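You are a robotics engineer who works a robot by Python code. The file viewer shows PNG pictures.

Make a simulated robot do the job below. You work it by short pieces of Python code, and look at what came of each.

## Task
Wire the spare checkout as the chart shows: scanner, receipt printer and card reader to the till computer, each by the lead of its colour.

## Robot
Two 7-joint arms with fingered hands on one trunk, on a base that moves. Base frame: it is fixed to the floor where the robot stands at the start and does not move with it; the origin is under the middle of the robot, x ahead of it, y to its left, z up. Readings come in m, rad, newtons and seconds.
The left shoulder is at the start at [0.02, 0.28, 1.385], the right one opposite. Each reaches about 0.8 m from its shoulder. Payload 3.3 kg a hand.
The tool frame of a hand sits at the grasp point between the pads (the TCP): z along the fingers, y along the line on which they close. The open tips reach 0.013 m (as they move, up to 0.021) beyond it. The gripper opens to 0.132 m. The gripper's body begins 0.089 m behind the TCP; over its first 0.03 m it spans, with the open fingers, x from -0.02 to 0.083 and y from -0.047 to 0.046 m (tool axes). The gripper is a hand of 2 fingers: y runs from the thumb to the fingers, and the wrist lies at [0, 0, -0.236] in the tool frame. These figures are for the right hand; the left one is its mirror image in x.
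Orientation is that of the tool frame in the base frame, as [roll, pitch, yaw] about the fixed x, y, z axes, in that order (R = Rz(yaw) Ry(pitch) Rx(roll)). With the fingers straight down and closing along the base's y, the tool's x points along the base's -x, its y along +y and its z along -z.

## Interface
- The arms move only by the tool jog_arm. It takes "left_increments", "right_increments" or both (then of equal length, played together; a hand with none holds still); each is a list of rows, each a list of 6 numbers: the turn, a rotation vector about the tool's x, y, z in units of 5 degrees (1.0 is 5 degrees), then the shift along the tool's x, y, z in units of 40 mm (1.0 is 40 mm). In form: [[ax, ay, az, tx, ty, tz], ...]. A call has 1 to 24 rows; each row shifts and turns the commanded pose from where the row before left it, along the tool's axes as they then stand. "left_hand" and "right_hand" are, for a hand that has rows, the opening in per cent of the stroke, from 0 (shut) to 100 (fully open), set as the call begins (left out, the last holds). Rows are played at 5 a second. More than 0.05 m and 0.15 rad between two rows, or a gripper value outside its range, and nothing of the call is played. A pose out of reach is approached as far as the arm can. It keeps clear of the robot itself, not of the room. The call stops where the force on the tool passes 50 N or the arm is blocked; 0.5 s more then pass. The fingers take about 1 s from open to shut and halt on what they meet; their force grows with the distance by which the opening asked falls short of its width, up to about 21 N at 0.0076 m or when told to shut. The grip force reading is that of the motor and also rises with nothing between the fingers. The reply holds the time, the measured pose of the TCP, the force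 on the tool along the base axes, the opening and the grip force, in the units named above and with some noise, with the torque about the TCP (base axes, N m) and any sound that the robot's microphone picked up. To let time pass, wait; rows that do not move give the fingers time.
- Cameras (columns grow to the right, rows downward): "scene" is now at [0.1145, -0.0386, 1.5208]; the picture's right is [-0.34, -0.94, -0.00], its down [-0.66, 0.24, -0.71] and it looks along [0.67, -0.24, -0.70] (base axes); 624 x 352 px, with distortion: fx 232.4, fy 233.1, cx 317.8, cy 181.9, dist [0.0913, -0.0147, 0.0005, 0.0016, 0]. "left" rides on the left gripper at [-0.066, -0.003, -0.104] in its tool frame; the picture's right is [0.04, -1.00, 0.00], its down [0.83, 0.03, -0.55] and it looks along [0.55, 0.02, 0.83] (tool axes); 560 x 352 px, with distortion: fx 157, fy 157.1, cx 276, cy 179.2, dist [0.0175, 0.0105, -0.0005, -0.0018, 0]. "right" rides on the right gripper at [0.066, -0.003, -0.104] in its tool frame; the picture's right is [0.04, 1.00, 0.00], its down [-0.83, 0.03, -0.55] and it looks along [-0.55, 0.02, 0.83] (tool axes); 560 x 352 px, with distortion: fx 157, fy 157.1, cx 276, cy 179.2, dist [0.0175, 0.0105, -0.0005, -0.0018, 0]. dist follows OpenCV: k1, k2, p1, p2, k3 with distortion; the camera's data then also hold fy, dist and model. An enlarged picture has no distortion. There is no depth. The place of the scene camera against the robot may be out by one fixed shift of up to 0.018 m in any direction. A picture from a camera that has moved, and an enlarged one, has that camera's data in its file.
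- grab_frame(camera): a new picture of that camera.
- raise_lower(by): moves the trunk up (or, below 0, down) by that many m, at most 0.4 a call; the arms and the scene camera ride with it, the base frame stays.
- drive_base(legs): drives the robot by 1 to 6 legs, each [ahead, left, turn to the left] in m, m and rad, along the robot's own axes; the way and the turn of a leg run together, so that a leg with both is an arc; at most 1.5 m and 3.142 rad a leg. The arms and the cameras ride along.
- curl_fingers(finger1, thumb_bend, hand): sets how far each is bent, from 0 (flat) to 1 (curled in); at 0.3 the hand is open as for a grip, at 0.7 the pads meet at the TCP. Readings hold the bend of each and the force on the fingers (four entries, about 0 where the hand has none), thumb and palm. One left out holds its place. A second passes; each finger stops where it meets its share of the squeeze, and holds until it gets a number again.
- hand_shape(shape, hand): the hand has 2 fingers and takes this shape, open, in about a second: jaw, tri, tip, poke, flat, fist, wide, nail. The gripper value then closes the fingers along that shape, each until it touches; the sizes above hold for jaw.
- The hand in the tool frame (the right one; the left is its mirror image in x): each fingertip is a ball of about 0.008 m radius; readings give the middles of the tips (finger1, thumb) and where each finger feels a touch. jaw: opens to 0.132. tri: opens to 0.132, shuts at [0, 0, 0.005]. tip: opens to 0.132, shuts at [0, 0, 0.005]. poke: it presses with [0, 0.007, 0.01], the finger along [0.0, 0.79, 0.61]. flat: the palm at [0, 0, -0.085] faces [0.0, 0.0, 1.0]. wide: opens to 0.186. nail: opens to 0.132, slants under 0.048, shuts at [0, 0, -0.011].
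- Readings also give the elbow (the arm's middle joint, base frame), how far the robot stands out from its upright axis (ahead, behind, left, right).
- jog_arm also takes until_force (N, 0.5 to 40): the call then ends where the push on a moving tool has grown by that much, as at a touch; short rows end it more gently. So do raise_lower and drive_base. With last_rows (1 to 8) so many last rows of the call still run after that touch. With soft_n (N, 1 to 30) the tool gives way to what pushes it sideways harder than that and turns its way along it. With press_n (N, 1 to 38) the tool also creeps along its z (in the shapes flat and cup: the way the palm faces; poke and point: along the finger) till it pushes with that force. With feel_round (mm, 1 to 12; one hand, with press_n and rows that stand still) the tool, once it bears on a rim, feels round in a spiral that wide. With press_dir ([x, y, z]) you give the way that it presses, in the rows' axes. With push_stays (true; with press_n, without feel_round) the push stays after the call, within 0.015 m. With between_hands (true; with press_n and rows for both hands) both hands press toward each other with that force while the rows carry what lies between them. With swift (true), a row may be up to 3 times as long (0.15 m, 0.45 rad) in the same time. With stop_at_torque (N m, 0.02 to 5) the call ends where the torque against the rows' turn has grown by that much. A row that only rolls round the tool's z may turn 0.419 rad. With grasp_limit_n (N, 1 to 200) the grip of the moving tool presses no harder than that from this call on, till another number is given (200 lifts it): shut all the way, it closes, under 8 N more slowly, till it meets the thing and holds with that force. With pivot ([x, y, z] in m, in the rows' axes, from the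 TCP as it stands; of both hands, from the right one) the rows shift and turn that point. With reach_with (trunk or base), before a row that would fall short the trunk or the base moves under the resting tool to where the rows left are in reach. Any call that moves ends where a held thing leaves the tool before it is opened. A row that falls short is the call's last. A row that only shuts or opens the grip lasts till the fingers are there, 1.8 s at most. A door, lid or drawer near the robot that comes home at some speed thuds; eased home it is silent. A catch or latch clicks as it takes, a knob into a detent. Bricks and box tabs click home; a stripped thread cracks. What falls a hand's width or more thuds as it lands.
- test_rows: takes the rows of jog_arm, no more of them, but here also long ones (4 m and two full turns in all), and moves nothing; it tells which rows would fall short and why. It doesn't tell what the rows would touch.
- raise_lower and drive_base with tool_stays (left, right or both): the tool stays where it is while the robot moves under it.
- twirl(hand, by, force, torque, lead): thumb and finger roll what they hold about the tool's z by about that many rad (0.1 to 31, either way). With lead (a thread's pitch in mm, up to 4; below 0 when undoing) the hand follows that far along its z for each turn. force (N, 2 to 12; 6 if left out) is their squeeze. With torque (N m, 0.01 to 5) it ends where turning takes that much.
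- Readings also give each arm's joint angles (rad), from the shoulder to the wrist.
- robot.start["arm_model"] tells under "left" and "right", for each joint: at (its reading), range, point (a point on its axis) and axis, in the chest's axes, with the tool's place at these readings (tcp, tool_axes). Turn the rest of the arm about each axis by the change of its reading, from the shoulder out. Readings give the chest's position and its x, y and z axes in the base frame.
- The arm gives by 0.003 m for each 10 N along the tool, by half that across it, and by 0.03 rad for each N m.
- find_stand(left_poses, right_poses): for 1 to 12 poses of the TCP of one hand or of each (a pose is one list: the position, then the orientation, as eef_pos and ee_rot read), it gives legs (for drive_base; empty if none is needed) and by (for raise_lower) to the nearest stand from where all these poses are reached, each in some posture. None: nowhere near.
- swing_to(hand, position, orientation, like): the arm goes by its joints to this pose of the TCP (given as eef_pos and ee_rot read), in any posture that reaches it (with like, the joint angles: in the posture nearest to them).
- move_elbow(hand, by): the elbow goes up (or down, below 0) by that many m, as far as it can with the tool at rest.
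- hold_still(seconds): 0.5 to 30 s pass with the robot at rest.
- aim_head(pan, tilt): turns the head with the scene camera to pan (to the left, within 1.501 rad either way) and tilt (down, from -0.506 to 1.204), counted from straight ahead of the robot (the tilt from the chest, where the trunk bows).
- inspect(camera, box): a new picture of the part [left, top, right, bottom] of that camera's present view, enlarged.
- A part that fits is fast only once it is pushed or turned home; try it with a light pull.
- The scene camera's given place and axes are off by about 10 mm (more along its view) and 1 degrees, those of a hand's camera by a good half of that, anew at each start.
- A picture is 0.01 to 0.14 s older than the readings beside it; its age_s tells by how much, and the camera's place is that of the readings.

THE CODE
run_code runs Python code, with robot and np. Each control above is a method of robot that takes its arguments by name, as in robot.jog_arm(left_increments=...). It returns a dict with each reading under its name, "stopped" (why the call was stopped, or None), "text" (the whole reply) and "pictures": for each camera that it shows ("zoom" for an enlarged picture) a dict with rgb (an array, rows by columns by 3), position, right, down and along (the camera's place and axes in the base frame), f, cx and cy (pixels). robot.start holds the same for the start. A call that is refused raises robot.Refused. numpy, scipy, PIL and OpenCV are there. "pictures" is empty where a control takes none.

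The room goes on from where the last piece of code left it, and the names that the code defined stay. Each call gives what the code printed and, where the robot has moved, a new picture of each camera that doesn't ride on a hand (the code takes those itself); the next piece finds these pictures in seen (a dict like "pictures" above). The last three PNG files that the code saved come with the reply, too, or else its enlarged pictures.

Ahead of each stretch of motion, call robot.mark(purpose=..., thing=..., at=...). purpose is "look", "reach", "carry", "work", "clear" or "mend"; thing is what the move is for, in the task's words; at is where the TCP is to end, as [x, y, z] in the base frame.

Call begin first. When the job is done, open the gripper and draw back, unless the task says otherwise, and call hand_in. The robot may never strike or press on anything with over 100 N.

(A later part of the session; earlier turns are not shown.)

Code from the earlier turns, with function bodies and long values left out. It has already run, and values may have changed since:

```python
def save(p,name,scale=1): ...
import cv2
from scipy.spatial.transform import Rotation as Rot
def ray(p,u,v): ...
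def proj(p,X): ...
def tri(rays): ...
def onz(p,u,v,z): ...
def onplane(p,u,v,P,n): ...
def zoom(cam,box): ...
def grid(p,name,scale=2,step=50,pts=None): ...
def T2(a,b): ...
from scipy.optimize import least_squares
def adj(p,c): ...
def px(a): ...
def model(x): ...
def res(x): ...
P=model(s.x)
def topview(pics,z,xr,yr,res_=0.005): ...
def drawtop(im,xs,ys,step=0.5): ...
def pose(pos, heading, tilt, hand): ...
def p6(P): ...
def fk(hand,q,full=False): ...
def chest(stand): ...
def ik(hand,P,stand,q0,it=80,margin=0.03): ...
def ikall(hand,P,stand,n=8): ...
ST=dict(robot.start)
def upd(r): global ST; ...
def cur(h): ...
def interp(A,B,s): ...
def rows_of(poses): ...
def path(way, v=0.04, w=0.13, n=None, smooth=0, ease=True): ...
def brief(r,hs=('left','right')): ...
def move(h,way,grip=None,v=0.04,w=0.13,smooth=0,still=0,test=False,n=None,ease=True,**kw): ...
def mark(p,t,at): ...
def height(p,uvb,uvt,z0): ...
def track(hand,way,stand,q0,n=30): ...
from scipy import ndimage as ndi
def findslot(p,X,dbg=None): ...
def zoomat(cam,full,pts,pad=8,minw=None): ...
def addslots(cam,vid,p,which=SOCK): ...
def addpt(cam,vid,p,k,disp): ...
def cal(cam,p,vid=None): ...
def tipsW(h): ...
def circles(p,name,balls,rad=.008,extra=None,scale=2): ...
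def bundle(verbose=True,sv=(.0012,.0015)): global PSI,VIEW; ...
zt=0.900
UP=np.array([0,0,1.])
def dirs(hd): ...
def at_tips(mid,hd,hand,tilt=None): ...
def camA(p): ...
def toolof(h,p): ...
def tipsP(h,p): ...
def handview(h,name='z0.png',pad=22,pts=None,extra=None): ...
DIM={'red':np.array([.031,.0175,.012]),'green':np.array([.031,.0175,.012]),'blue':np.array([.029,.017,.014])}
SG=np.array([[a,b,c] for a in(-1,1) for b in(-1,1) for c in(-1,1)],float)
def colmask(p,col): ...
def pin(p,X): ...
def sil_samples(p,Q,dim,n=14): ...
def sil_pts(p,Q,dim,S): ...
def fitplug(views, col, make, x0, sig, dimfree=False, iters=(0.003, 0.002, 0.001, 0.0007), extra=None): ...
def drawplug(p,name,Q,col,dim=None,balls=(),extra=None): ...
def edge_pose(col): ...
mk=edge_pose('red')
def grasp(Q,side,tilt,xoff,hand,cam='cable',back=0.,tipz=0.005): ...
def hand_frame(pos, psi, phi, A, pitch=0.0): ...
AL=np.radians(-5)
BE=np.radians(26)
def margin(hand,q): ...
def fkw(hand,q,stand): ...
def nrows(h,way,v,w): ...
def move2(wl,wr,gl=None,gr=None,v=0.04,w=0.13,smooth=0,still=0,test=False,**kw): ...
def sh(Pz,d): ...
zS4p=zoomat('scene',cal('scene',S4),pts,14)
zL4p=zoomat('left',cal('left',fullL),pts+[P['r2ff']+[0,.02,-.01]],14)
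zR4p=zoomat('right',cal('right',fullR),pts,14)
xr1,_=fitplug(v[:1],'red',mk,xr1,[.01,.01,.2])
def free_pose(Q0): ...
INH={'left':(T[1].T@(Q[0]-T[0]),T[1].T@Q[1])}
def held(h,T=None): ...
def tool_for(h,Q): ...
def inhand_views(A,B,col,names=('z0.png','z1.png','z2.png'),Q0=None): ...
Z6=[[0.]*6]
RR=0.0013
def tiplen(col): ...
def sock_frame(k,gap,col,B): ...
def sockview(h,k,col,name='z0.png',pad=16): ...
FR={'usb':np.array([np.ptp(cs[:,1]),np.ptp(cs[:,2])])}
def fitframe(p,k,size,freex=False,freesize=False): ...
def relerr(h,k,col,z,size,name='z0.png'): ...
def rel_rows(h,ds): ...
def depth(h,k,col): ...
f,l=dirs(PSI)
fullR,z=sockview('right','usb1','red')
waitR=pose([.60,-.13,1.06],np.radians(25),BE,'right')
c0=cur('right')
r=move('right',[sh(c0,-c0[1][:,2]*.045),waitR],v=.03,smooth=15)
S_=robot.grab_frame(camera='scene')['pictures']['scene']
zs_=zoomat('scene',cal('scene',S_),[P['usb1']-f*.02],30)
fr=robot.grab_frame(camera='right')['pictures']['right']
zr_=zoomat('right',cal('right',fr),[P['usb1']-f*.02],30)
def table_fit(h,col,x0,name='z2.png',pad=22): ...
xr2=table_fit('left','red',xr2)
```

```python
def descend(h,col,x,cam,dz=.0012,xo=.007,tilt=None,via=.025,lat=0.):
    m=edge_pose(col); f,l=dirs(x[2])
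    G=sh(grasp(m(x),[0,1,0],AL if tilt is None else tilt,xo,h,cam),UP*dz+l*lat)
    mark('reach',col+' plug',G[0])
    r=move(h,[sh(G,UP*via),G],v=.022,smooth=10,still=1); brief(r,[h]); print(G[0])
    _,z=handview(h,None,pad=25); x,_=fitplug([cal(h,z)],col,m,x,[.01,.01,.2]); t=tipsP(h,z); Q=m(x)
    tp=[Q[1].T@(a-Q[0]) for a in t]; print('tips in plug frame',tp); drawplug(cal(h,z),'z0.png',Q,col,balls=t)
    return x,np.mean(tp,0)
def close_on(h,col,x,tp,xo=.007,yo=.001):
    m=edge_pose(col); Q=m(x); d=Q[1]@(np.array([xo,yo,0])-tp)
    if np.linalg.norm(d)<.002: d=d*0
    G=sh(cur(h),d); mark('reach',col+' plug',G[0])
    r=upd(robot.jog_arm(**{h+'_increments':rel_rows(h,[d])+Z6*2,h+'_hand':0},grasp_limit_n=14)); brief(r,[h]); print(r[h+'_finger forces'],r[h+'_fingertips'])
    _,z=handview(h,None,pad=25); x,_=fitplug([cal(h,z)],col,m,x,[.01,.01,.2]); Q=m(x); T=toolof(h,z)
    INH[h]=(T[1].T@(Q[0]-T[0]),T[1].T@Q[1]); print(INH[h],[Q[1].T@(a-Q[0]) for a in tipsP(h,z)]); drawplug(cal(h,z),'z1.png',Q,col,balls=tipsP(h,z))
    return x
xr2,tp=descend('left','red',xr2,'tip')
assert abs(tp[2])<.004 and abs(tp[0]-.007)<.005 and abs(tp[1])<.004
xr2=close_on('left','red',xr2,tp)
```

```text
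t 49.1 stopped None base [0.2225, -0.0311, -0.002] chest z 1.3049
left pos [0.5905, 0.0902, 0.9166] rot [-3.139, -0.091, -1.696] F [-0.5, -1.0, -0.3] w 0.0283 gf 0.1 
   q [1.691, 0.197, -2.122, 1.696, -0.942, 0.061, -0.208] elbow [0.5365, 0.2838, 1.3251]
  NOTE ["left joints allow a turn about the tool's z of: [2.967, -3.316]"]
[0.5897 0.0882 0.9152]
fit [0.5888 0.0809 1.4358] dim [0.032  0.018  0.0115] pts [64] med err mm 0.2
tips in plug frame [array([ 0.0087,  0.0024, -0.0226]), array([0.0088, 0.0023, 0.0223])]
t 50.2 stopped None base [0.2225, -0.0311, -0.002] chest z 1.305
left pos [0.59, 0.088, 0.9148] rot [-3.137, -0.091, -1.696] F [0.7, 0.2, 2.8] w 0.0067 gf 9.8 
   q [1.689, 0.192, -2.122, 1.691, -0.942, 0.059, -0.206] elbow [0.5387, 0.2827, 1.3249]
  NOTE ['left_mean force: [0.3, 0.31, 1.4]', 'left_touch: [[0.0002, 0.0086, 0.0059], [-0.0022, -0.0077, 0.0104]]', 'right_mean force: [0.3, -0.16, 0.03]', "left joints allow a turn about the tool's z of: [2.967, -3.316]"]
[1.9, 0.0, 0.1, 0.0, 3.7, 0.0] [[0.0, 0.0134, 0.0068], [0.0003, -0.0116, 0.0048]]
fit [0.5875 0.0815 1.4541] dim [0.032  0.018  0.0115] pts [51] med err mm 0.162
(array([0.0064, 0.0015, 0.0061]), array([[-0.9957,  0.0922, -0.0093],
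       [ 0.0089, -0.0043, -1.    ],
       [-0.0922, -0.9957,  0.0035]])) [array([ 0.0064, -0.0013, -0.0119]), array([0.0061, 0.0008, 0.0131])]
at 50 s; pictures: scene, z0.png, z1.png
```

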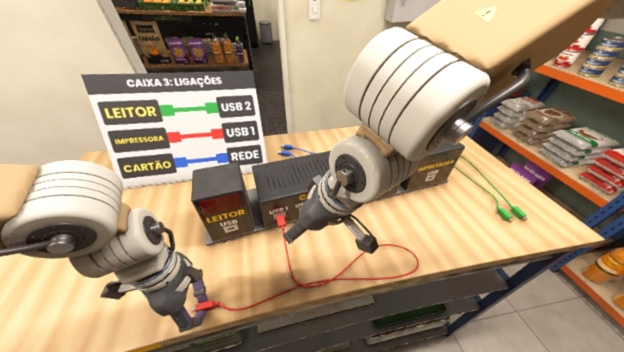

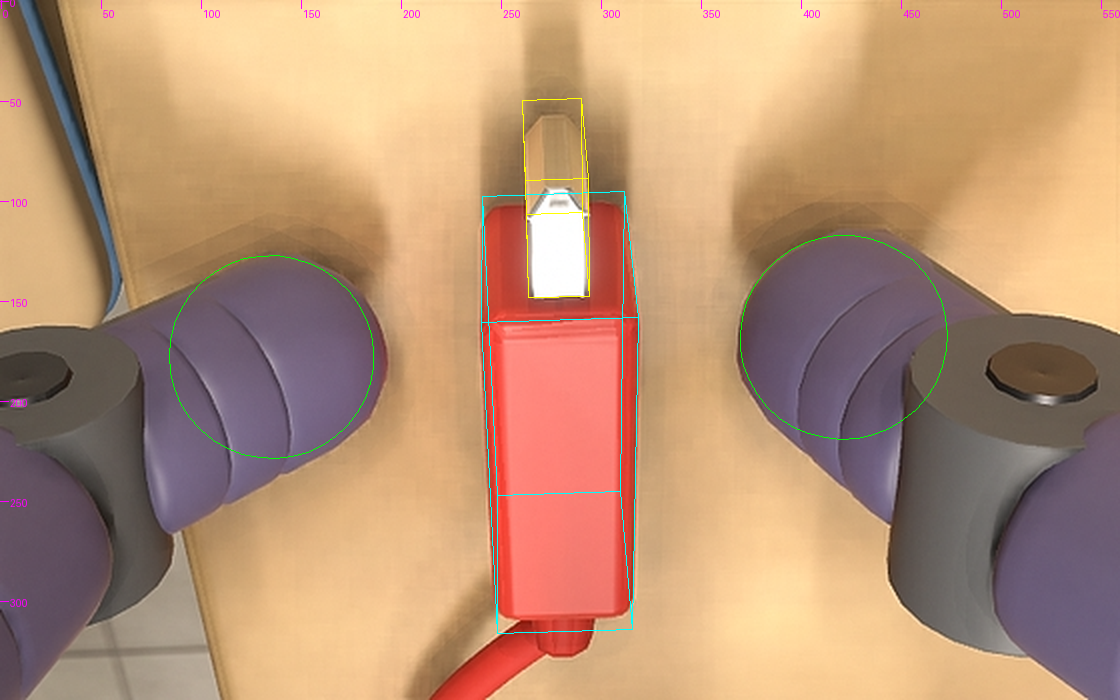

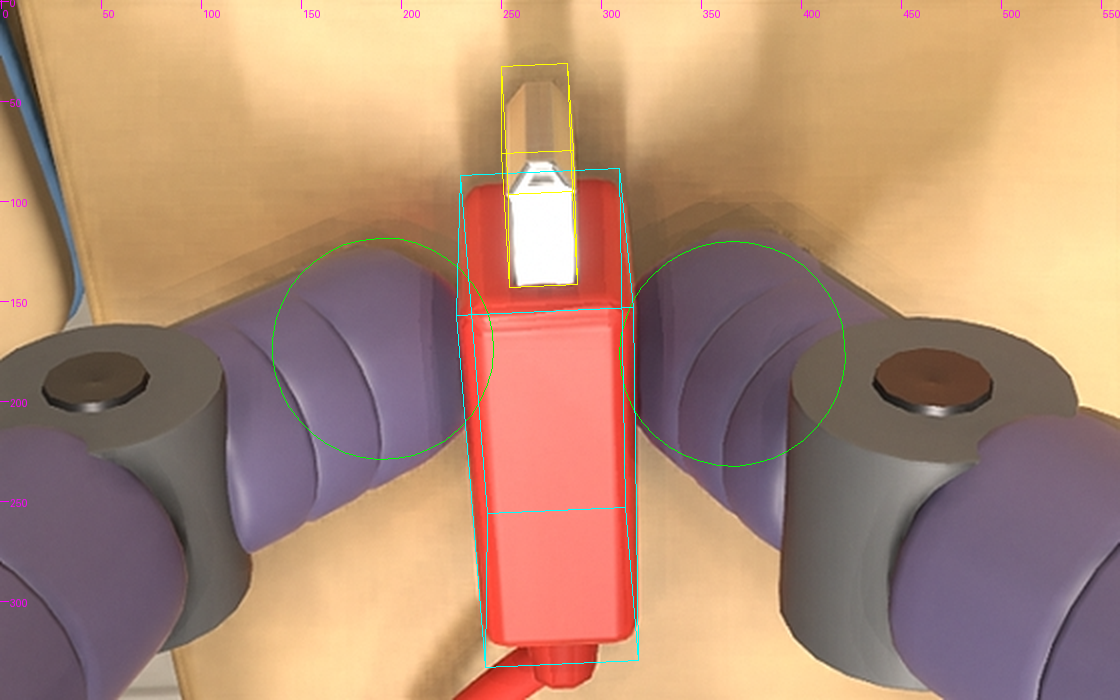

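```python
def side(A): return [0,0,1.] if A=='left' else [0,0,-1.]
def to_handover(A,col,pos,psi,phi=70,lift=(0,0,.035),viaA=(),viaB=(),test=False,gB=28,v=.04):
    B='right' if A=='left' else 'left'
    HO,sB=hand_frame(pos,np.radians(psi),np.radians(phi),A)
    a=tool_for(A,HO); b=grasp(HO,sB,BE,-.006,B,back=.05)
    wa=([sh(cur(A),lift)] if lift is not None else [])+list(viaA)+[a]; wb=list(viaB)+[b]; W=(wa,wb) if A=='left' else (wb,wa)
    if test: return move2(*W,test=True,smooth=20)
    mark('carry',col+' plug',a[0])
    r=move2(*W,smooth=20,still=1,v=v,**{('gr' if B=='right' else 'gl'):gB}); brief(r); print(a[0],b[0])
def look_ho(A,col):
    B='right' if A=='left' else 'left'
    _,za=handview(A,None,pad=30); Q0=held(A,toolof(A,za)); _,zb=handview(B,None,pad=24,pts=[Q0[0]-Q0[1][:,0]*.02])
    m=free_pose(Q0); x,_=fitplug([cal(A,za),cal(B,zb)],col,m,np.zeros(6),[.003]*3+[.03]*3); Q=m(x)
    drawplug(cal(A,za),'z0.png',Q,col,balls=tipsP(B,zb)); drawplug(cal(B,zb),'z1.png',Q,col,balls=tipsP(B,zb))
    tp=[Q[1].T@(a-Q[0]) for a in tipsP(B,zb)]; print('B tips in plug frame',tp)
    return Q,np.mean(tp,0)
r=upd(robot.jog_arm(left_increments=Z6)); print(r['left_gripper_force'],r['left_finger forces'])
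to_handover('left','red',[.625,-.01,1.01],35,test=True)
to_handover('left','red',[.625,-.01,1.01],35)
Q,tp=look_ho('left','red')
```

```text
13.7 [12.5, 0.0, 0.1, 0.0, 12.5, 0.1]
14 rows: every row is in reach
left fingertips at the last pose, as now bent (base frame): [[0.627, -0.004, 0.999], [0.631, -0.009, 1.021]]
right fingertips at the last pose, as now bent (base frame): [[0.595, -0.016, 1.061], [0.624, -0.058, 1.043]]
t 54.1 stopped None base [0.2225, -0.0311, -0.002] chest z 1.3044
left pos [0.6282, -0.0025, 1.0139] rot [-1.92, -0.021, -2.623] F [0.6, -0.3, 0.5] w 0.0092 gf 13.8 
   q [1.309, 0.695, -2.149, 2.012, 0.387, -0.3, -1.976] elbow [0.4723, 0.4199, 1.2287]
right pos [0.6081, -0.0392, 1.0551] rot [2.759, 0.423, -2.689] F [0.3, 0.4, 0.2] w 0.0377 gf 0.0 
   q [1.871, 0.34, -1.922, 1.96, -0.714, -0.058, 1.089] elbow [0.5189, -0.3821, 1.3816]
  NOTE ['left_touch: [[-0.0001, 0.0085, 0.0052], [0.0003, -0.004, 0.0039]]', "left joints allow a turn about the tool's z of: [1.047, -5.236]", "right joints allow a turn about the tool's z of: [2.094, -4.189]"]
[ 0.628  -0.0022  1.0133] [ 0.61   -0.0411  1.0565]
fit [-0.0007 -0.     -0.0002 -0.0079 -0.023  -0.0034] dim [0.032  0.018  0.0115] pts [63, 57] med err mm 0.118
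B tips in plug frame [array([-0.0269,  0.0303,  0.0449]), array([-0.0272, -0.023 ,  0.0458])]
at 54 s; pictures: scene, z0.png, z1.png
```

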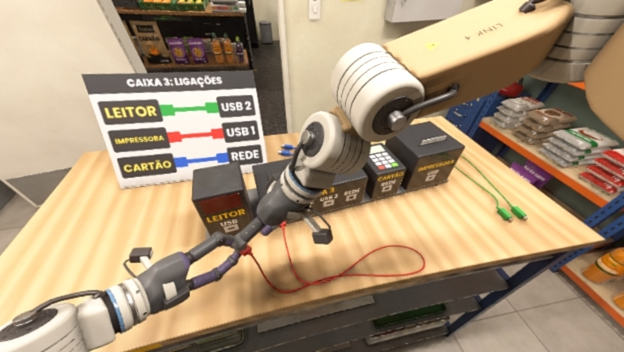

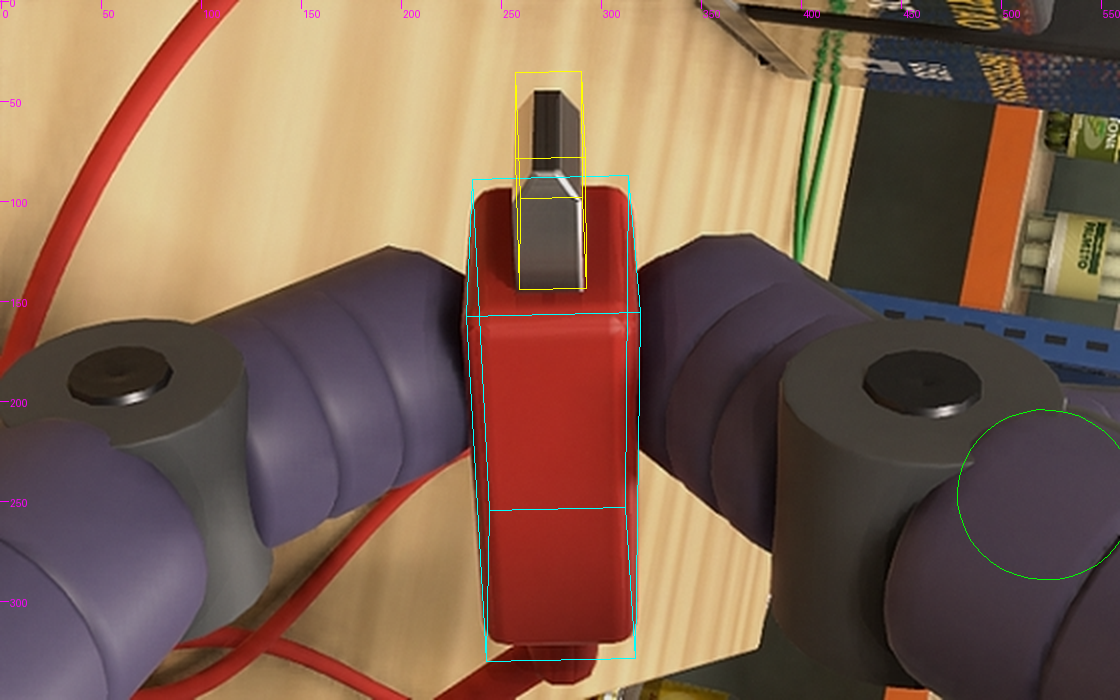

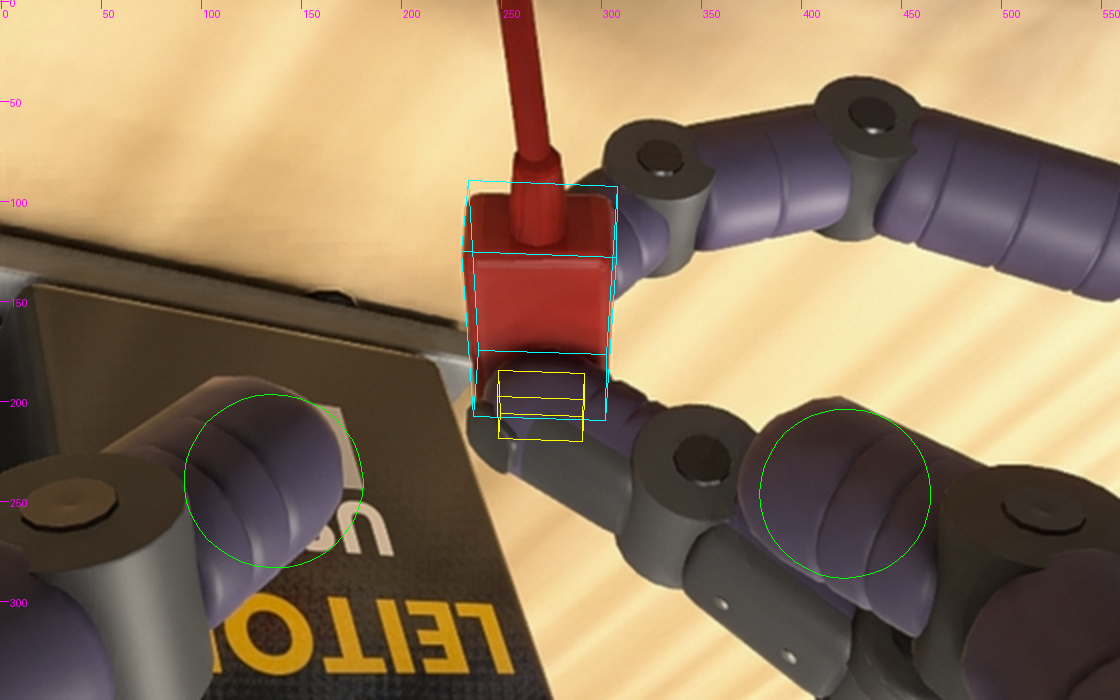

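```python
def slide_in(A,col,Q):
    B='right' if A=='left' else 'left'
    b=grasp(Q,side(A),BE,-.006,B); mark('reach',col+' plug',b[0])
    r=move(B,[b],v=.016,still=1); brief(r,[B]); print(b[0])
    return look_ho(A,col)
def take_over(A,col,Q,tp,wmin=.010):
    B='right' if A=='left' else 'left'
    d=Q[1]@((np.array([-.006,0,0])-tp)*[1,0,1])
    if np.linalg.norm(d)<.0017: d=d*0
    TA=cur(A); rel=(TA[1].T@(Q[0]-TA[0]),TA[1].T@Q[1])
    mark('reach',col+' plug',cur(B)[0]+d)
    if np.linalg.norm(d)>0: r=upd(robot.jog_arm(**{B+'_increments':rel_rows(B,[d])}))
    r=upd(robot.jog_arm(**{B+'_increments':Z6*2,B+'_hand':0},grasp_limit_n=200)); brief(r,[B]); print(r[B+'_finger forces'],r[B+'_fingertips'])
    assert wmin<r[B+'_width']<0.02 and r[B+'_gripper_force']>15
    TA=cur(A); Qw=(TA[0]+TA[1]@rel[0],TA[1]@rel[1]); T=cur(B); INH[B]=(T[1].T@(Qw[0]-T[0]),T[1].T@Qw[1])
    out=sh(TA,-TA[1][:,2]*.07+Qw[1][:,0]*.012); mark('clear',col+' plug',out[0])
    r=upd(robot.jog_arm(**{A+'_increments':Z6,A+'_hand':21}))
    r=move(A,[out],v=.025,still=1); brief(r)
    return refit_held(B,col,A)
def refit_held(B,col,A=None,n=3):
    # several picture pairs, to average the noise of the pose readings
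    res=[]
    for i in range(n):
        _,zb=handview(B,None,pad=26); T=toolof(B,zb); Q0=held(B,T); vs=[cal(B,zb)]
        if A:
            fl=robot.grab_frame(camera=A)['pictures'][A]; za=zoomat(A,cal(A,fl),[Q0[0]],30); vs.append(cal(A,za))
        m=free_pose(Q0); x,_=fitplug(vs,col,m,np.zeros(6),[.002]*3+[.025]*3); res.append(x)
    x=np.mean(res,0); Q=m(x); INH[B]=(T[1].T@(Q[0]-T[0]),T[1].T@Q[1]); print(INH[B],'tips',[Q[1].T@(a-Q[0]) for a in tipsP(B,zb)])
    drawplug(vs[0],'z0.png',Q,col,balls=tipsP(B,zb))
    if A: drawplug(vs[1],'z1.png',Q,col,balls=tipsP(B,zb))
Q,tp=slide_in('left','red',sh(Q,Q[1][:,2]*.0005))
assert abs(tp[0]+.006)<.004 and abs(tp[1])<.004 and abs(tp[2])<.003
take_over('left','red',Q,tp)
```

```text
t 55.9 stopped None base [0.2225, -0.0311, -0.002] chest z 1.3077
right pos [0.6189, -0.0194, 1.0142] rot [2.763, 0.451, -2.713] F [-0.5, -0.8, 0.6] w 0.0377 gf 0.0 
   q [1.754, 0.258, -1.969, 1.864, -0.653, -0.169, 1.037] elbow [0.5311, -0.3587, 1.3473]
  NOTE ['left_touch: [[0.0, 0.0077, 0.005], [0.0003, -0.0038, 0.0043]]', "right joints allow a turn about the tool's z of: [2.094, -4.189]"]
[ 0.6186 -0.0185  1.0139]
fit [-0.0005  0.0002  0.     -0.0654  0.0041  0.0015] dim [0.032  0.018  0.0115] pts [58, 62] med err mm 0.079
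B tips in plug frame [array([-0.0072,  0.0261,  0.0031]), array([-0.0086, -0.0271,  0.0013])]
t 58.2 stopped None base [0.2225, -0.0311, -0.002] chest z 1.3077
right pos [0.6196, -0.0167, 1.0122] rot [2.762, 0.451, -2.714] F [-0.1, 1.0, 1.0] w 0.0148 gf 21.5 
   q [1.749, 0.25, -1.969, 1.852, -0.649, -0.169, 1.035] elbow [0.5284, -0.3569, 1.3446]
  NOTE ['left_mean force: [0.39, -0.4, 0.05]', 'left_touch: [[0.0001, 0.0071, 0.0043], [-0.0002, -0.0051, 0.005]]', 'right_mean force: [-0.18, 0.3, -0.11]', 'right_touch: [[0.0001, 0.0101, 0.0049], [-0.0008, -0.0081, 0.0042]]', "right joints allow a turn about the tool's z of: [2.094, -4.189]"]
[19.2, 0.1, 0.0, 0.0, 18.2, 0.0] [[0.0, 0.0146, 0.0046], [-0.0001, -0.013, 0.0039]]
t 61.2 stopped None base [0.2225, -0.0311, -0.002] chest z 1.3031
left pos [0.6053, 0.0631, 1.0374] rot [-1.918, -0.023, -2.623] F [0.0, -0.7, 0.1] w 0.0276 gf 0.0 
   q [1.374, 0.97, -2.173, 2.185, 0.321, -0.194, -2.032] elbow [0.4245, 0.4803, 1.2499]
right pos [0.6199, -0.0171, 1.0123] rot [2.762, 0.451, -2.714] F [0.3, -0.2, -1.0] w 0.0148 gf 21.4 
   q [1.775, 0.246, -1.986, 1.859, -0.635, -0.155, 1.051] elbow [0.5278, -0.3558, 1.3498]
  NOTE ['right_touch: [[0.0003, 0.0097, 0.0047], [0.0009, -0.0077, 0.0044]]', "left joints allow a turn about the tool's z of: [1.047, -5.061]"]
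fit [ 0.0011 -0.0004 -0.0005 -0.0068 -0.0038  0.0061] dim [0.032  0.018  0.0115] pts [77, 35] med err mm 0.077
fit [ 0.0013 -0.0005 -0.0006 -0.0113 -0.0047  0.0053] dim [0.032  0.018  0.0115] pts [77, 39] med err mm 0.087
fit [ 0.0013 -0.0004 -0.0006 -0.0094 -0.0047  0.0061] dim [0.032  0.018  0.0115] pts [77, 39] med err mm 0.082
(array([-0.0055, -0.0009,  0.0062]), array([[-0.8855,  0.0421, -0.4627],
       [ 0.0126,  0.9977,  0.0667],
       [ 0.4645,  0.0533, -0.884 ]])) tips [array([-0.0054,  0.0157, -0.0001]), array([-0.0058, -0.0129, -0.0013])]
at 61 s; pictures: scene, z0.png, z1.png
```

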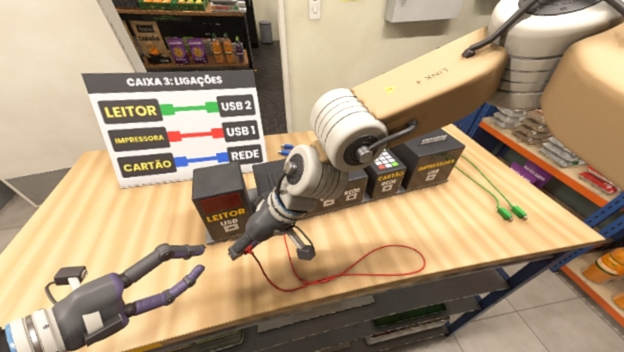

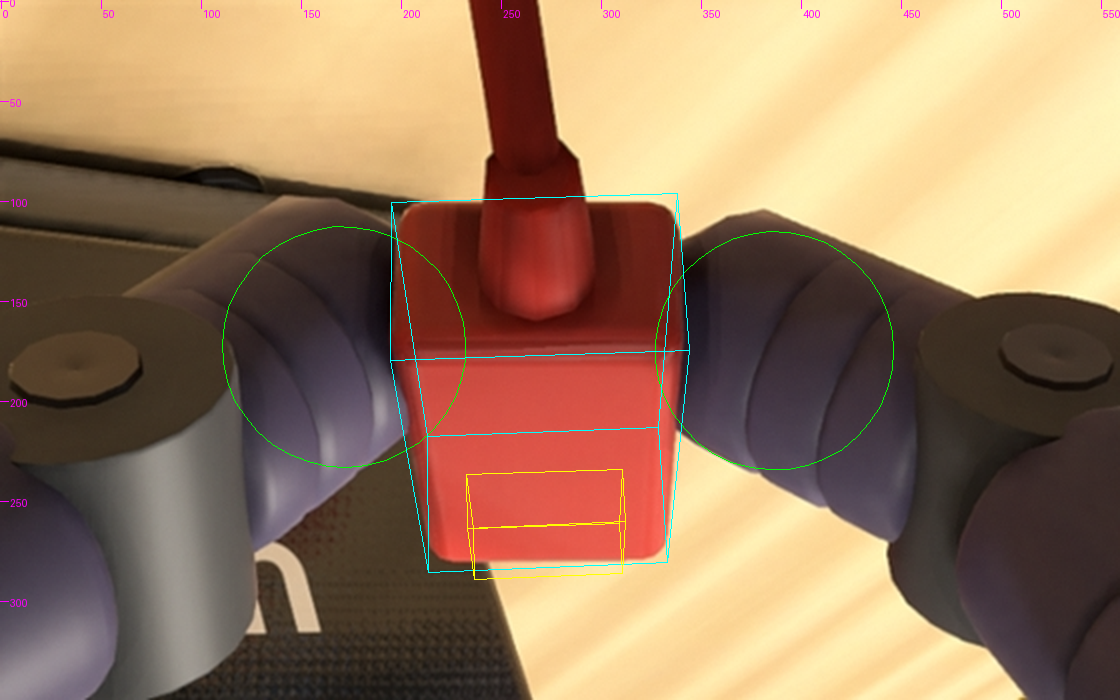

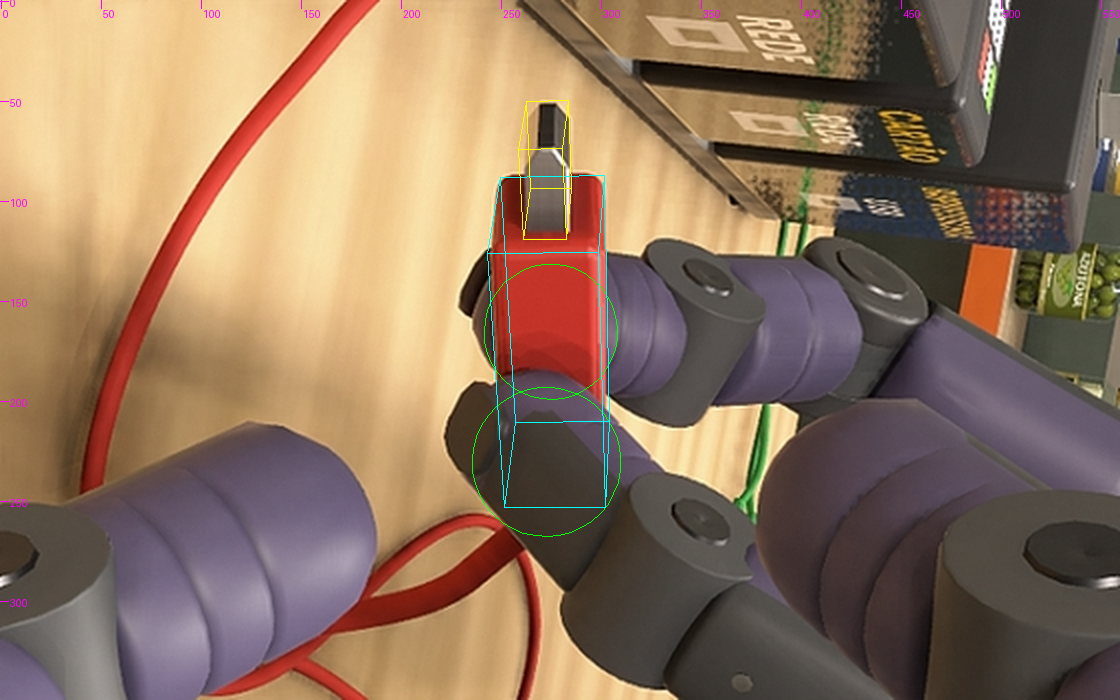

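```python
for nm,pp in (('pull',z),('after',zr_)):
    p=cal('right',pp); c,Rs,_=fitframe(p,'usb1',FR['usb'],freex=True)
    def mseat(x):
        R_=Rs@Rot.from_rotvec(x[:3]).as_matrix(); return c+Rs@[0,x[3],x[4]]-R_[:,0]*(.016+x[5]),R_
    x,dm=fitplug([p],'red',mseat,np.zeros(6),[.02,.03,.02,.0003,.0003,.0003],dimfree=True); print(nm,x,dm)
    x,dm=fitplug([p],'red',mseat,np.zeros(6),[.02,.03,.02,.003,.003,.003]); print(nm,'free',x)
    drawplug(p,'z0.png' if nm=='pull' else 'z1.png',mseat(x),'red')
```

```text
frame usb1 [ 0.0002 -0.0015 -0.0008  0.0005  0.0304  0.0226] n 55 med 0.027
fit [-0.003  -0.0269  0.0075  0.0002  0.     -0.    ] dim [0.0324 0.0185 0.012 ] pts [77] med err mm 0.051
pull [-0.003  -0.0269  0.0075  0.0002  0.     -0.    ] [0.0324 0.0185 0.012 ]
fit [-0.0025 -0.0247  0.0077  0.0003  0.0018  0.003 ] dim [0.032  0.018  0.0115] pts [77] med err mm 0.051
pull free [-0.0025 -0.0247  0.0077  0.0003  0.0018  0.003 ]
frame usb1 [ 0.0007 -0.0004 -0.0028 -0.003   0.0304  0.0226] n 81 med 0.037
fit [-0.0019 -0.0163  0.0014  0.0002 -0.0002  0.0002] dim [0.0323 0.0185 0.0127] pts [75] med err mm 0.063
after [-0.0019 -0.0163  0.0014  0.0002 -0.0002  0.0002] [0.0323 0.0185 0.0127]
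fit [ 0.0029 -0.0141  0.0165 -0.0022  0.0063  0.0078] dim [0.032  0.018  0.0115] pts [75] med err mm 0.093
after free [ 0.0029 -0.0141  0.0165 -0.0022  0.0063  0.0078]
at 61 s; pictures: z0.png, z1.png
```

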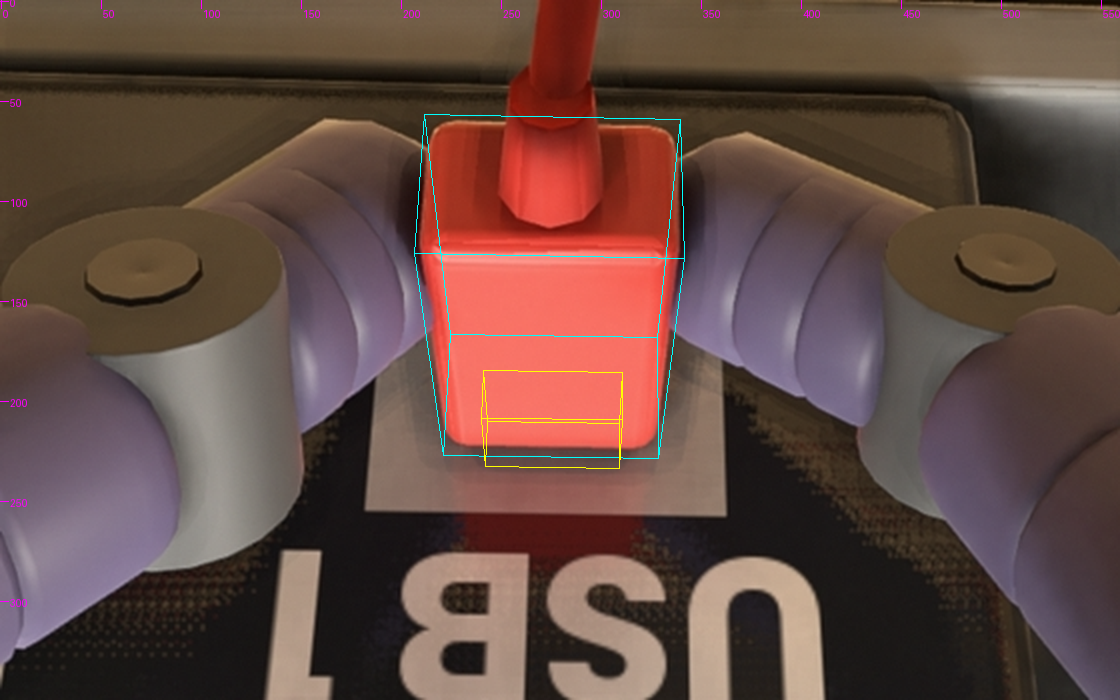

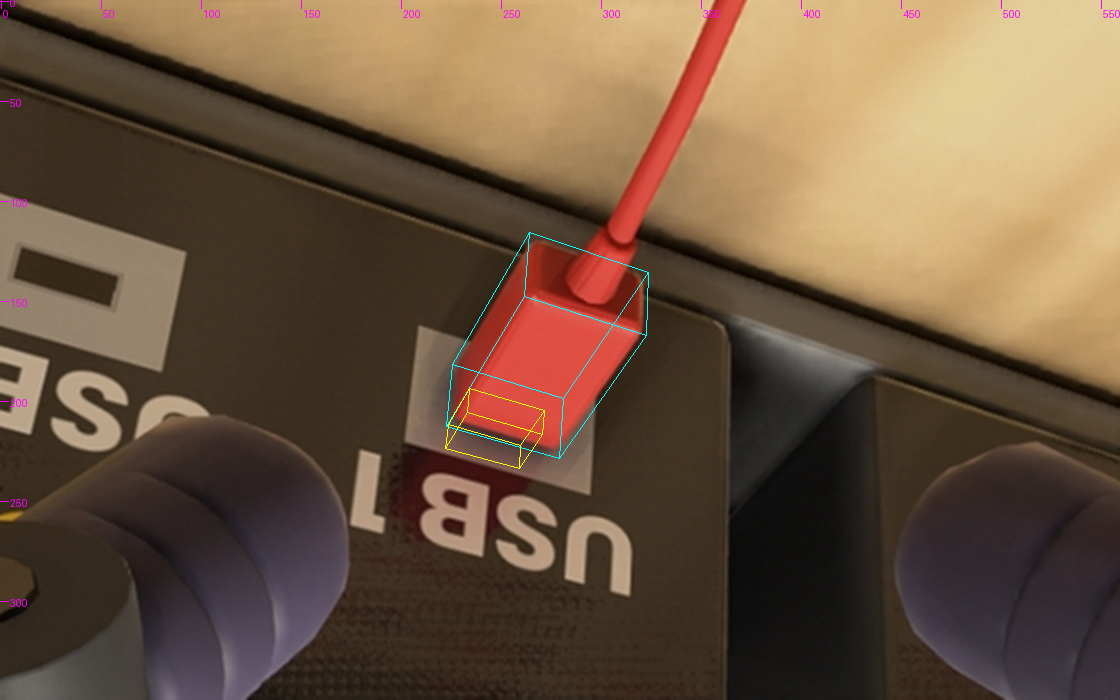

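```python
def fitplug(views,col,make,x0,sig,dimfree=False,iters=(.003,.002,.001,.0007),extra=None,offs=0.):
    x=np.array(x0,float); x0=x.copy(); nd=len(x); dim=DIM[col].copy(); nv=len(views)
    ms=[colmask(p,col).astype('f4') for p in views]; ims=[cv2.GaussianBlur(np.asarray(p['rgb']).astype('f4'),(0,0),.5) for p in views]
    o=np.zeros((nv,3))   # small own shift for each view after the first (noise of the pose readings)
    def V(i,o): 
        q=dict(views[i]); q['position']=views[i]['position']+o[i]; return q
    for rad in iters:
        M=[]
        for vi,(m,im) in enumerate(zip(ms,ims)):
            p=V(vi,o); Q=make(x); S=sil_samples(p,Q,dim); X,n=sil_pts(p,Q,dim,S); uv,z=pin(p,X); d=pin(p,X+n*1e-3)[0]-uv
            keep=[];tg=[];nn=[];sc=[]
            for i in range(len(S)):
                dn=np.linalg.norm(d[i]); R_=max(rad*1e3,3.5/dn); ss=np.linspace(-R_,R_,41); L=uv[i]+ss[:,None]*d[i]
                if L.min()<7 or L[:,0].max()>m.shape[1]-8 or L[:,1].max()>m.shape[0]-8: continue
                v=ndi.map_coordinates(m,[L[:,1],L[:,0]],order=1)
                if v[0]<.9 or v[-1]>.1 or np.abs(np.diff(v)).sum()>1.2: continue
                e0=uv[i]+d[i]*np.interp(v.sum()-.5,np.arange(41),ss); u=d[i]/dn; tt=np.linspace(-4,3,29); L=e0+tt[:,None]*u
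                cc=np.stack([ndi.map_coordinates(im[...,k],[L[:,1],L[:,0]],order=1) for k in range(3)],1)
                ci,co=cc[:3].mean(0),cc[-3:].mean(0); dc=ci-co
                if np.linalg.norm(dc)<30: continue
                a=np.clip((cc-co)@dc/(dc@dc),0,1); keep.append(S[i]); tg.append(e0+u*np.interp(a.sum()-.5,np.arange(29),tt)); sc.append(dn)
                e=pin(p,Q[0]+(SG[[S[i][0],S[i][1]]]*(dim/2-RR))@Q[1].T)[0]; e=e[1]-e[0]; e/=np.linalg.norm(e); nn.append([e[1],-e[0]])
            if keep: M.append((vi,keep,np.array(tg),np.array(nn),np.array(sc)))
        no=3*(nv-1) if offs else 0
        def un(y):
            oo=np.zeros((nv,3))
            if no: oo[1:]=y[nd:nd+no].reshape(-1,3)
            return y[:nd],oo,(y[nd+no:]*1e-3 if dimfree else dim)
        def res(y):
            xx,oo,dm=un(y); r=[]
            for vi,S,tg,nn,sc in M:
                p=V(vi,oo); e=np.sum((pin(p,sil_pts(p,make(xx),dm,S)[0])[0]-tg)*nn,1)/sc/.15
                r+=list(np.sign(e)*np.sqrt(2.25*np.log1p(e*e/2.25))*.6)
            r+=list((xx-x0)/sig)
            if no: r+=list(oo[1:].ravel()/offs)
            return np.array(r)
        s=least_squares(res,np.r_[x,o[1:].ravel() if no else [],dim*1e3 if dimfree else []],x_scale='jac'); x,o,dim=un(s.x)
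    print('fit',x,'dim',dim if dimfree else '','pts',[len(m[1]) for m in M],'med mm',round(float(np.median(np.abs(s.fun)))*.25,3),o[1:].ravel() if no else '')
    return x,dim
for nm,pp in (('pull',z),('after',zr_)):
    p=cal('right',pp); c,Rs,_=fitframe(p,'usb1',FR['usb'],freex=True)
    x,dm=fitplug([p],'red',mseat,np.zeros(6),[.02,.03,.02,.0001,.0001,.0001],dimfree=True)
    x,dm=fitplug([p],'red',mseat,np.zeros(6),[.02,.03,.02,.003,.003,.003])
v=[cal('left',zL4p,'l4'),cal('scene',zS4p,'s4'),cal('right',zR4p,'r4')]
x,dm=fitplug(v,'red',mk,[*xr1,0],[.01,.01,.2,.003],dimfree=True,offs=.001)
```

```text
frame usb1 [ 0.0002 -0.0015 -0.0008  0.0005  0.0304  0.0226] n 55 med 0.027
fit [-0.0038 -0.0372  0.0024  0.0001 -0.      0.    ] dim [0.033  0.0181 0.0111] pts [77] med mm 0.037 
fit [ 0.002  -0.0357  0.0068  0.0002  0.0004  0.0009] dim  pts [77] med mm 0.021 
frame usb1 [ 0.0007 -0.0004 -0.0028 -0.003   0.0304  0.0226] n 81 med 0.037
fit [-0.0026 -0.0568 -0.0157  0.0002 -0.      0.0001] dim [0.0313 0.018  0.0116] pts [75] med mm 0.072 
fit [ 0.001  -0.0267  0.0038  0.0001  0.0003  0.001 ] dim  pts [75] med mm 0.048 
fit [ 0.6629  0.0667  1.22   -0.0006] dim [0.0314 0.0181 0.0116] pts [64, 73, 71] med mm 0.045 [-0.0001 -0.0002 -0.0002 -0.0001  0.0001 -0.0001]
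at 61 s; pictures: none, as the robot has not moved
```

```python
DIM['red']=np.array([.0316,.018,.0116]); DIM['green']=DIM['red'].copy()
def refit_held(B,col,A=None):
    X=INH[B][1][:,0].copy(); X[1]=0; X/=np.linalg.norm(X); Y=np.array([0,np.sign(INH[B][1][1,1]),0.]); INH[B]=(INH[B][0],np.stack([X,Y,np.cross(X,Y)],1))
    _,zb=handview(B,None,pad=26); T=toolof(B,zb); Q0=held(B,T); vs=[cal(B,zb)]
    if A:
        fl=robot.grab_frame(camera=A)['pictures'][A]; za=zoomat(A,cal(A,fl),[Q0[0]],30); vs.append(cal(A,za))
    m=free_pose(Q0); x,_=fitplug(vs,col,m,np.zeros(6),[.002]*3+[.02]*3,offs=.001); Q=m(x)
    INH[B]=(T[1].T@(Q[0]-T[0]),T[1].T@Q[1]); print(INH[B],'tips',[Q[1].T@(a-Q[0]) for a in tipsP(B,zb)])
    drawplug(vs[0],'z0.png',Q,col,balls=tipsP(B,zb))
    if A: drawplug(vs[1],'z1.png',Q,col,balls=tipsP(B,zb))
refit_held('right','red','left')
S_=robot.grab_frame(camera='scene')['pictures']['scene']; zg2=zoomat('scene',cal('scene',S_),[[.57,-.70,zt],[.56,-.74,zt]],30); pg=cal('scene',zg2)
mg=edge_pose('green'); XG=[]
for x0 in ([.572,-.690,np.pi-.11],[.568,-.731,np.pi-.11]):
    x,_=fitplug([pg],'green',mg,x0,[.02,.02,.2],iters=(.008,.005,.003,.0015,.001)); XG.append(x)
drawplug(pg,'z2.png',mg(XG[0]),'green',extra=[mg(XG[1])[0]+UP*.009])
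```

```text
fit [ 0.0004  0.0001 -0.0004 -0.0194 -0.0145  0.0231] dim  pts [77, 44] med mm 0.042 [-0.0005 -0.0005 -0.0004]
(array([-0.0057, -0.0008,  0.0068]), array([[-0.8919,  0.0294, -0.4513],
       [ 0.0232,  0.9995,  0.0192],
       [ 0.4517,  0.0067, -0.8922]])) tips [array([-0.0057,  0.0156, -0.0003]), array([-0.0064, -0.013 , -0.0001])]
fit [ 0.5734 -0.6837  2.9542] dim  pts [57] med mm 0.121 
fit [ 0.5668 -0.7231  2.9589] dim  pts [57] med mm 0.101
at 61 s; pictures: z0.png, z1.png, z2.png
```

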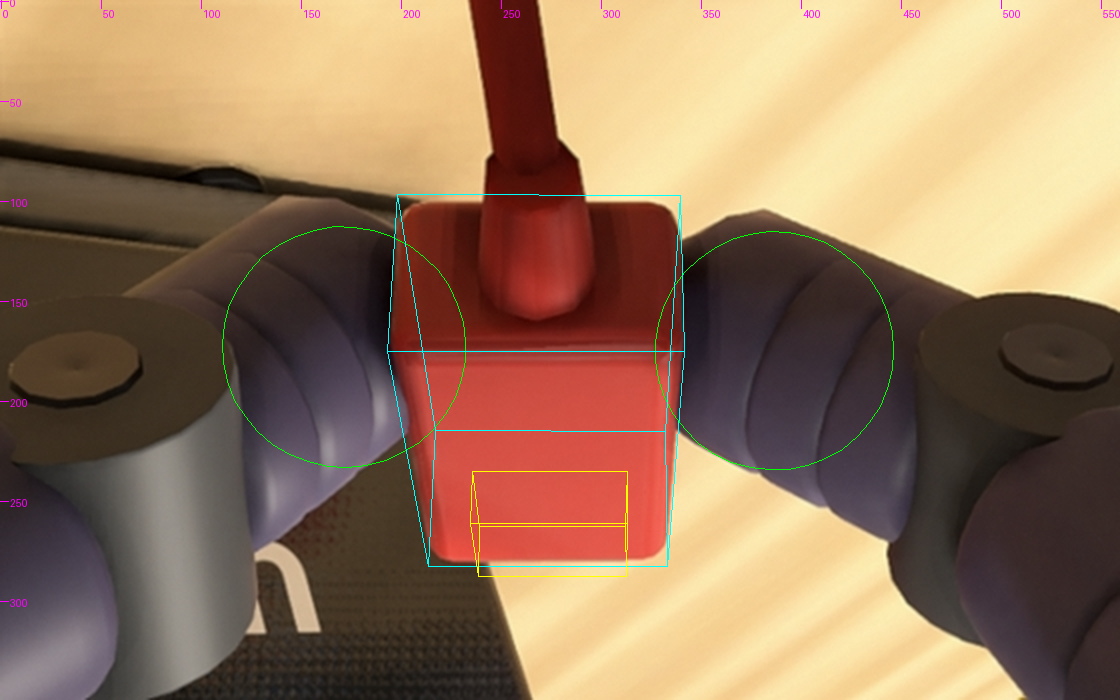

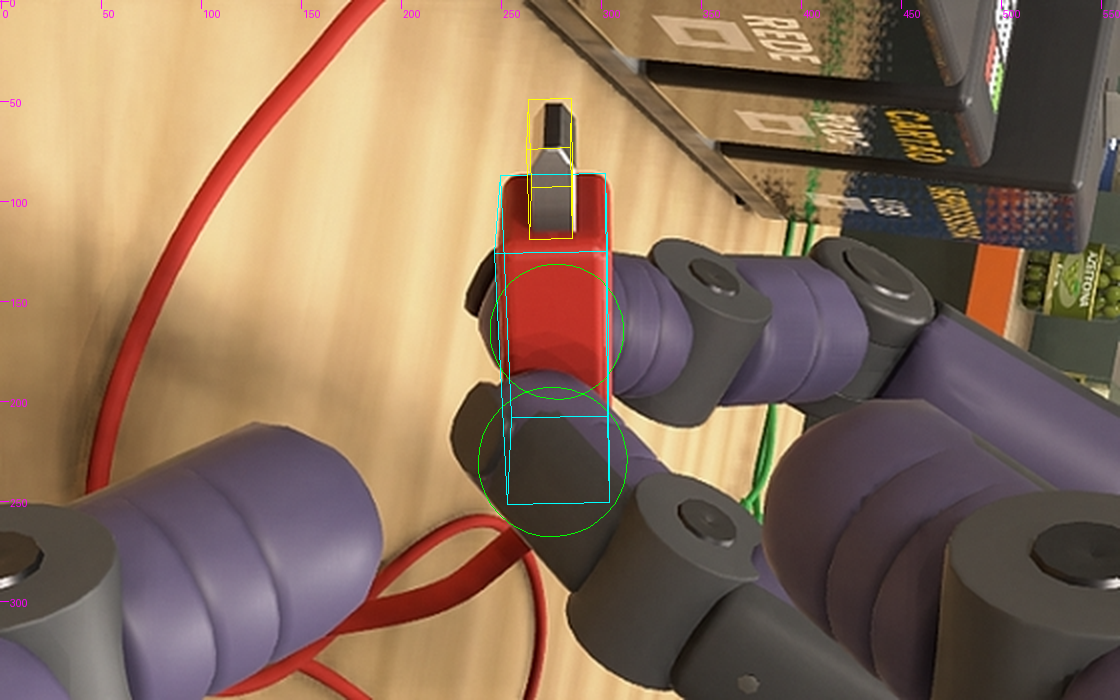

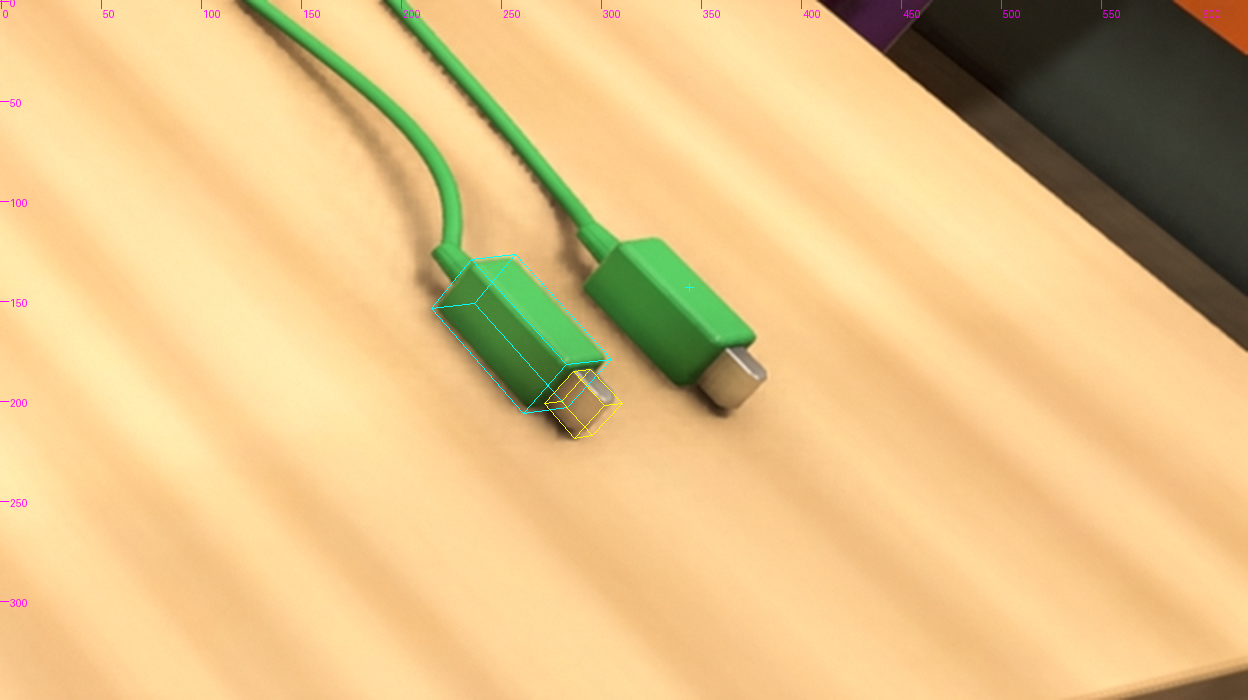

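```python
stC=(.19,-.36,0,1.305)
def show(nm,q,e): print(nm,round(e,3),q.round(2))
qr=np.array(ST['right_joint angles']); ql=np.array(ST['left_joint angles'])
ins=tool_for('right',sock_frame('prn',-.01,'red','right'))
qr,e=track('right',[fkw('right',qr,stC),ins],stC,qr,10); show('prn',qr,e)
G=grasp(mg(XG[0]),[0,1,0],AL,.007,'right','cable'); mid=pose([.6,-.63,1.02],1.5,.15,'right')
qr,e=track('right',[ins,mid,G],stC,qr,20); show('g1',qr,e)
for psi in(0,-15,-35):
    HO,sB=hand_frame([.60,-.38,1.01],np.radians(psi),np.radians(70),'right')
    a=grasp(HO,[0,1,0],AL,.007,'right','cable'); b=grasp(HO,sB,BE,-.006,'left')
    q1,e=track('right',[G,pose([.58,-.55,1.03],1.4,0,'right'),a],stC,qr,24); show('A %d'%psi,q1,e)
    l0=fkw('left',ql,stC); q2,e=track('left',[l0,pose([.58,-.2,1.08],-1.3,.2,'left'),b],stC,ql,24); show('B',q2,e)
    for k in('usb2','scan'):
        q3,e=track('left',[b,at_tips(P[k]-[.02,0,0],0,'left',BE)],stC,q2,8); show(k,q3,e)
o,xs,ys=topview([cal('scene',S_)],zt+.002,(.4,1.0),(-.95,.1),0.001); drawtop(o[0],xs,ys,.1).save('ta.png')
```

```text
prn 0.0 [ 1.73  0.32 -2.18  1.61 -0.86 -0.32  1.3 ]
g1 0.0 [ 1.89  0.59 -2.54  1.87 -0.73 -0.04 -1.79]
A 0 0.0 [ 1.1   0.54 -1.42  1.32 -0.62  0.65  0.77]
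B 0.0 [ 1.78  0.   -1.94  1.86 -0.97 -0.43  1.89]
usb2 0.0 [ 1.75  0.29 -2.22  1.58 -0.84 -0.27  1.28]
scan 0.0 [ 1.8   0.78 -2.32  1.59 -0.66 -0.17  0.79]
A -15 0.0 [ 1.01  0.7  -1.48  1.66 -0.31  0.28  0.99]
B 0.0 [ 1.75  0.14 -1.94  1.86 -0.8  -0.33  1.47]
usb2 0.0 [ 1.73  0.31 -2.18  1.58 -0.87 -0.28  1.25]
scan 0.0 [ 1.78  0.79 -2.28  1.59 -0.69 -0.18  0.77]
A -35 0.0 [ 0.94  0.76 -1.61  1.96  0.04 -0.24  1.06]
B 0.0 [ 1.72  0.24 -1.94  1.77 -0.68 -0.08  0.98]
usb2 0.0 [ 1.71  0.32 -2.13  1.57 -0.9  -0.3   1.23]
scan 0.0 [ 1.75  0.81 -2.23  1.58 -0.72 -0.19  0.75]
at 61 s; pictures: ta.png
```

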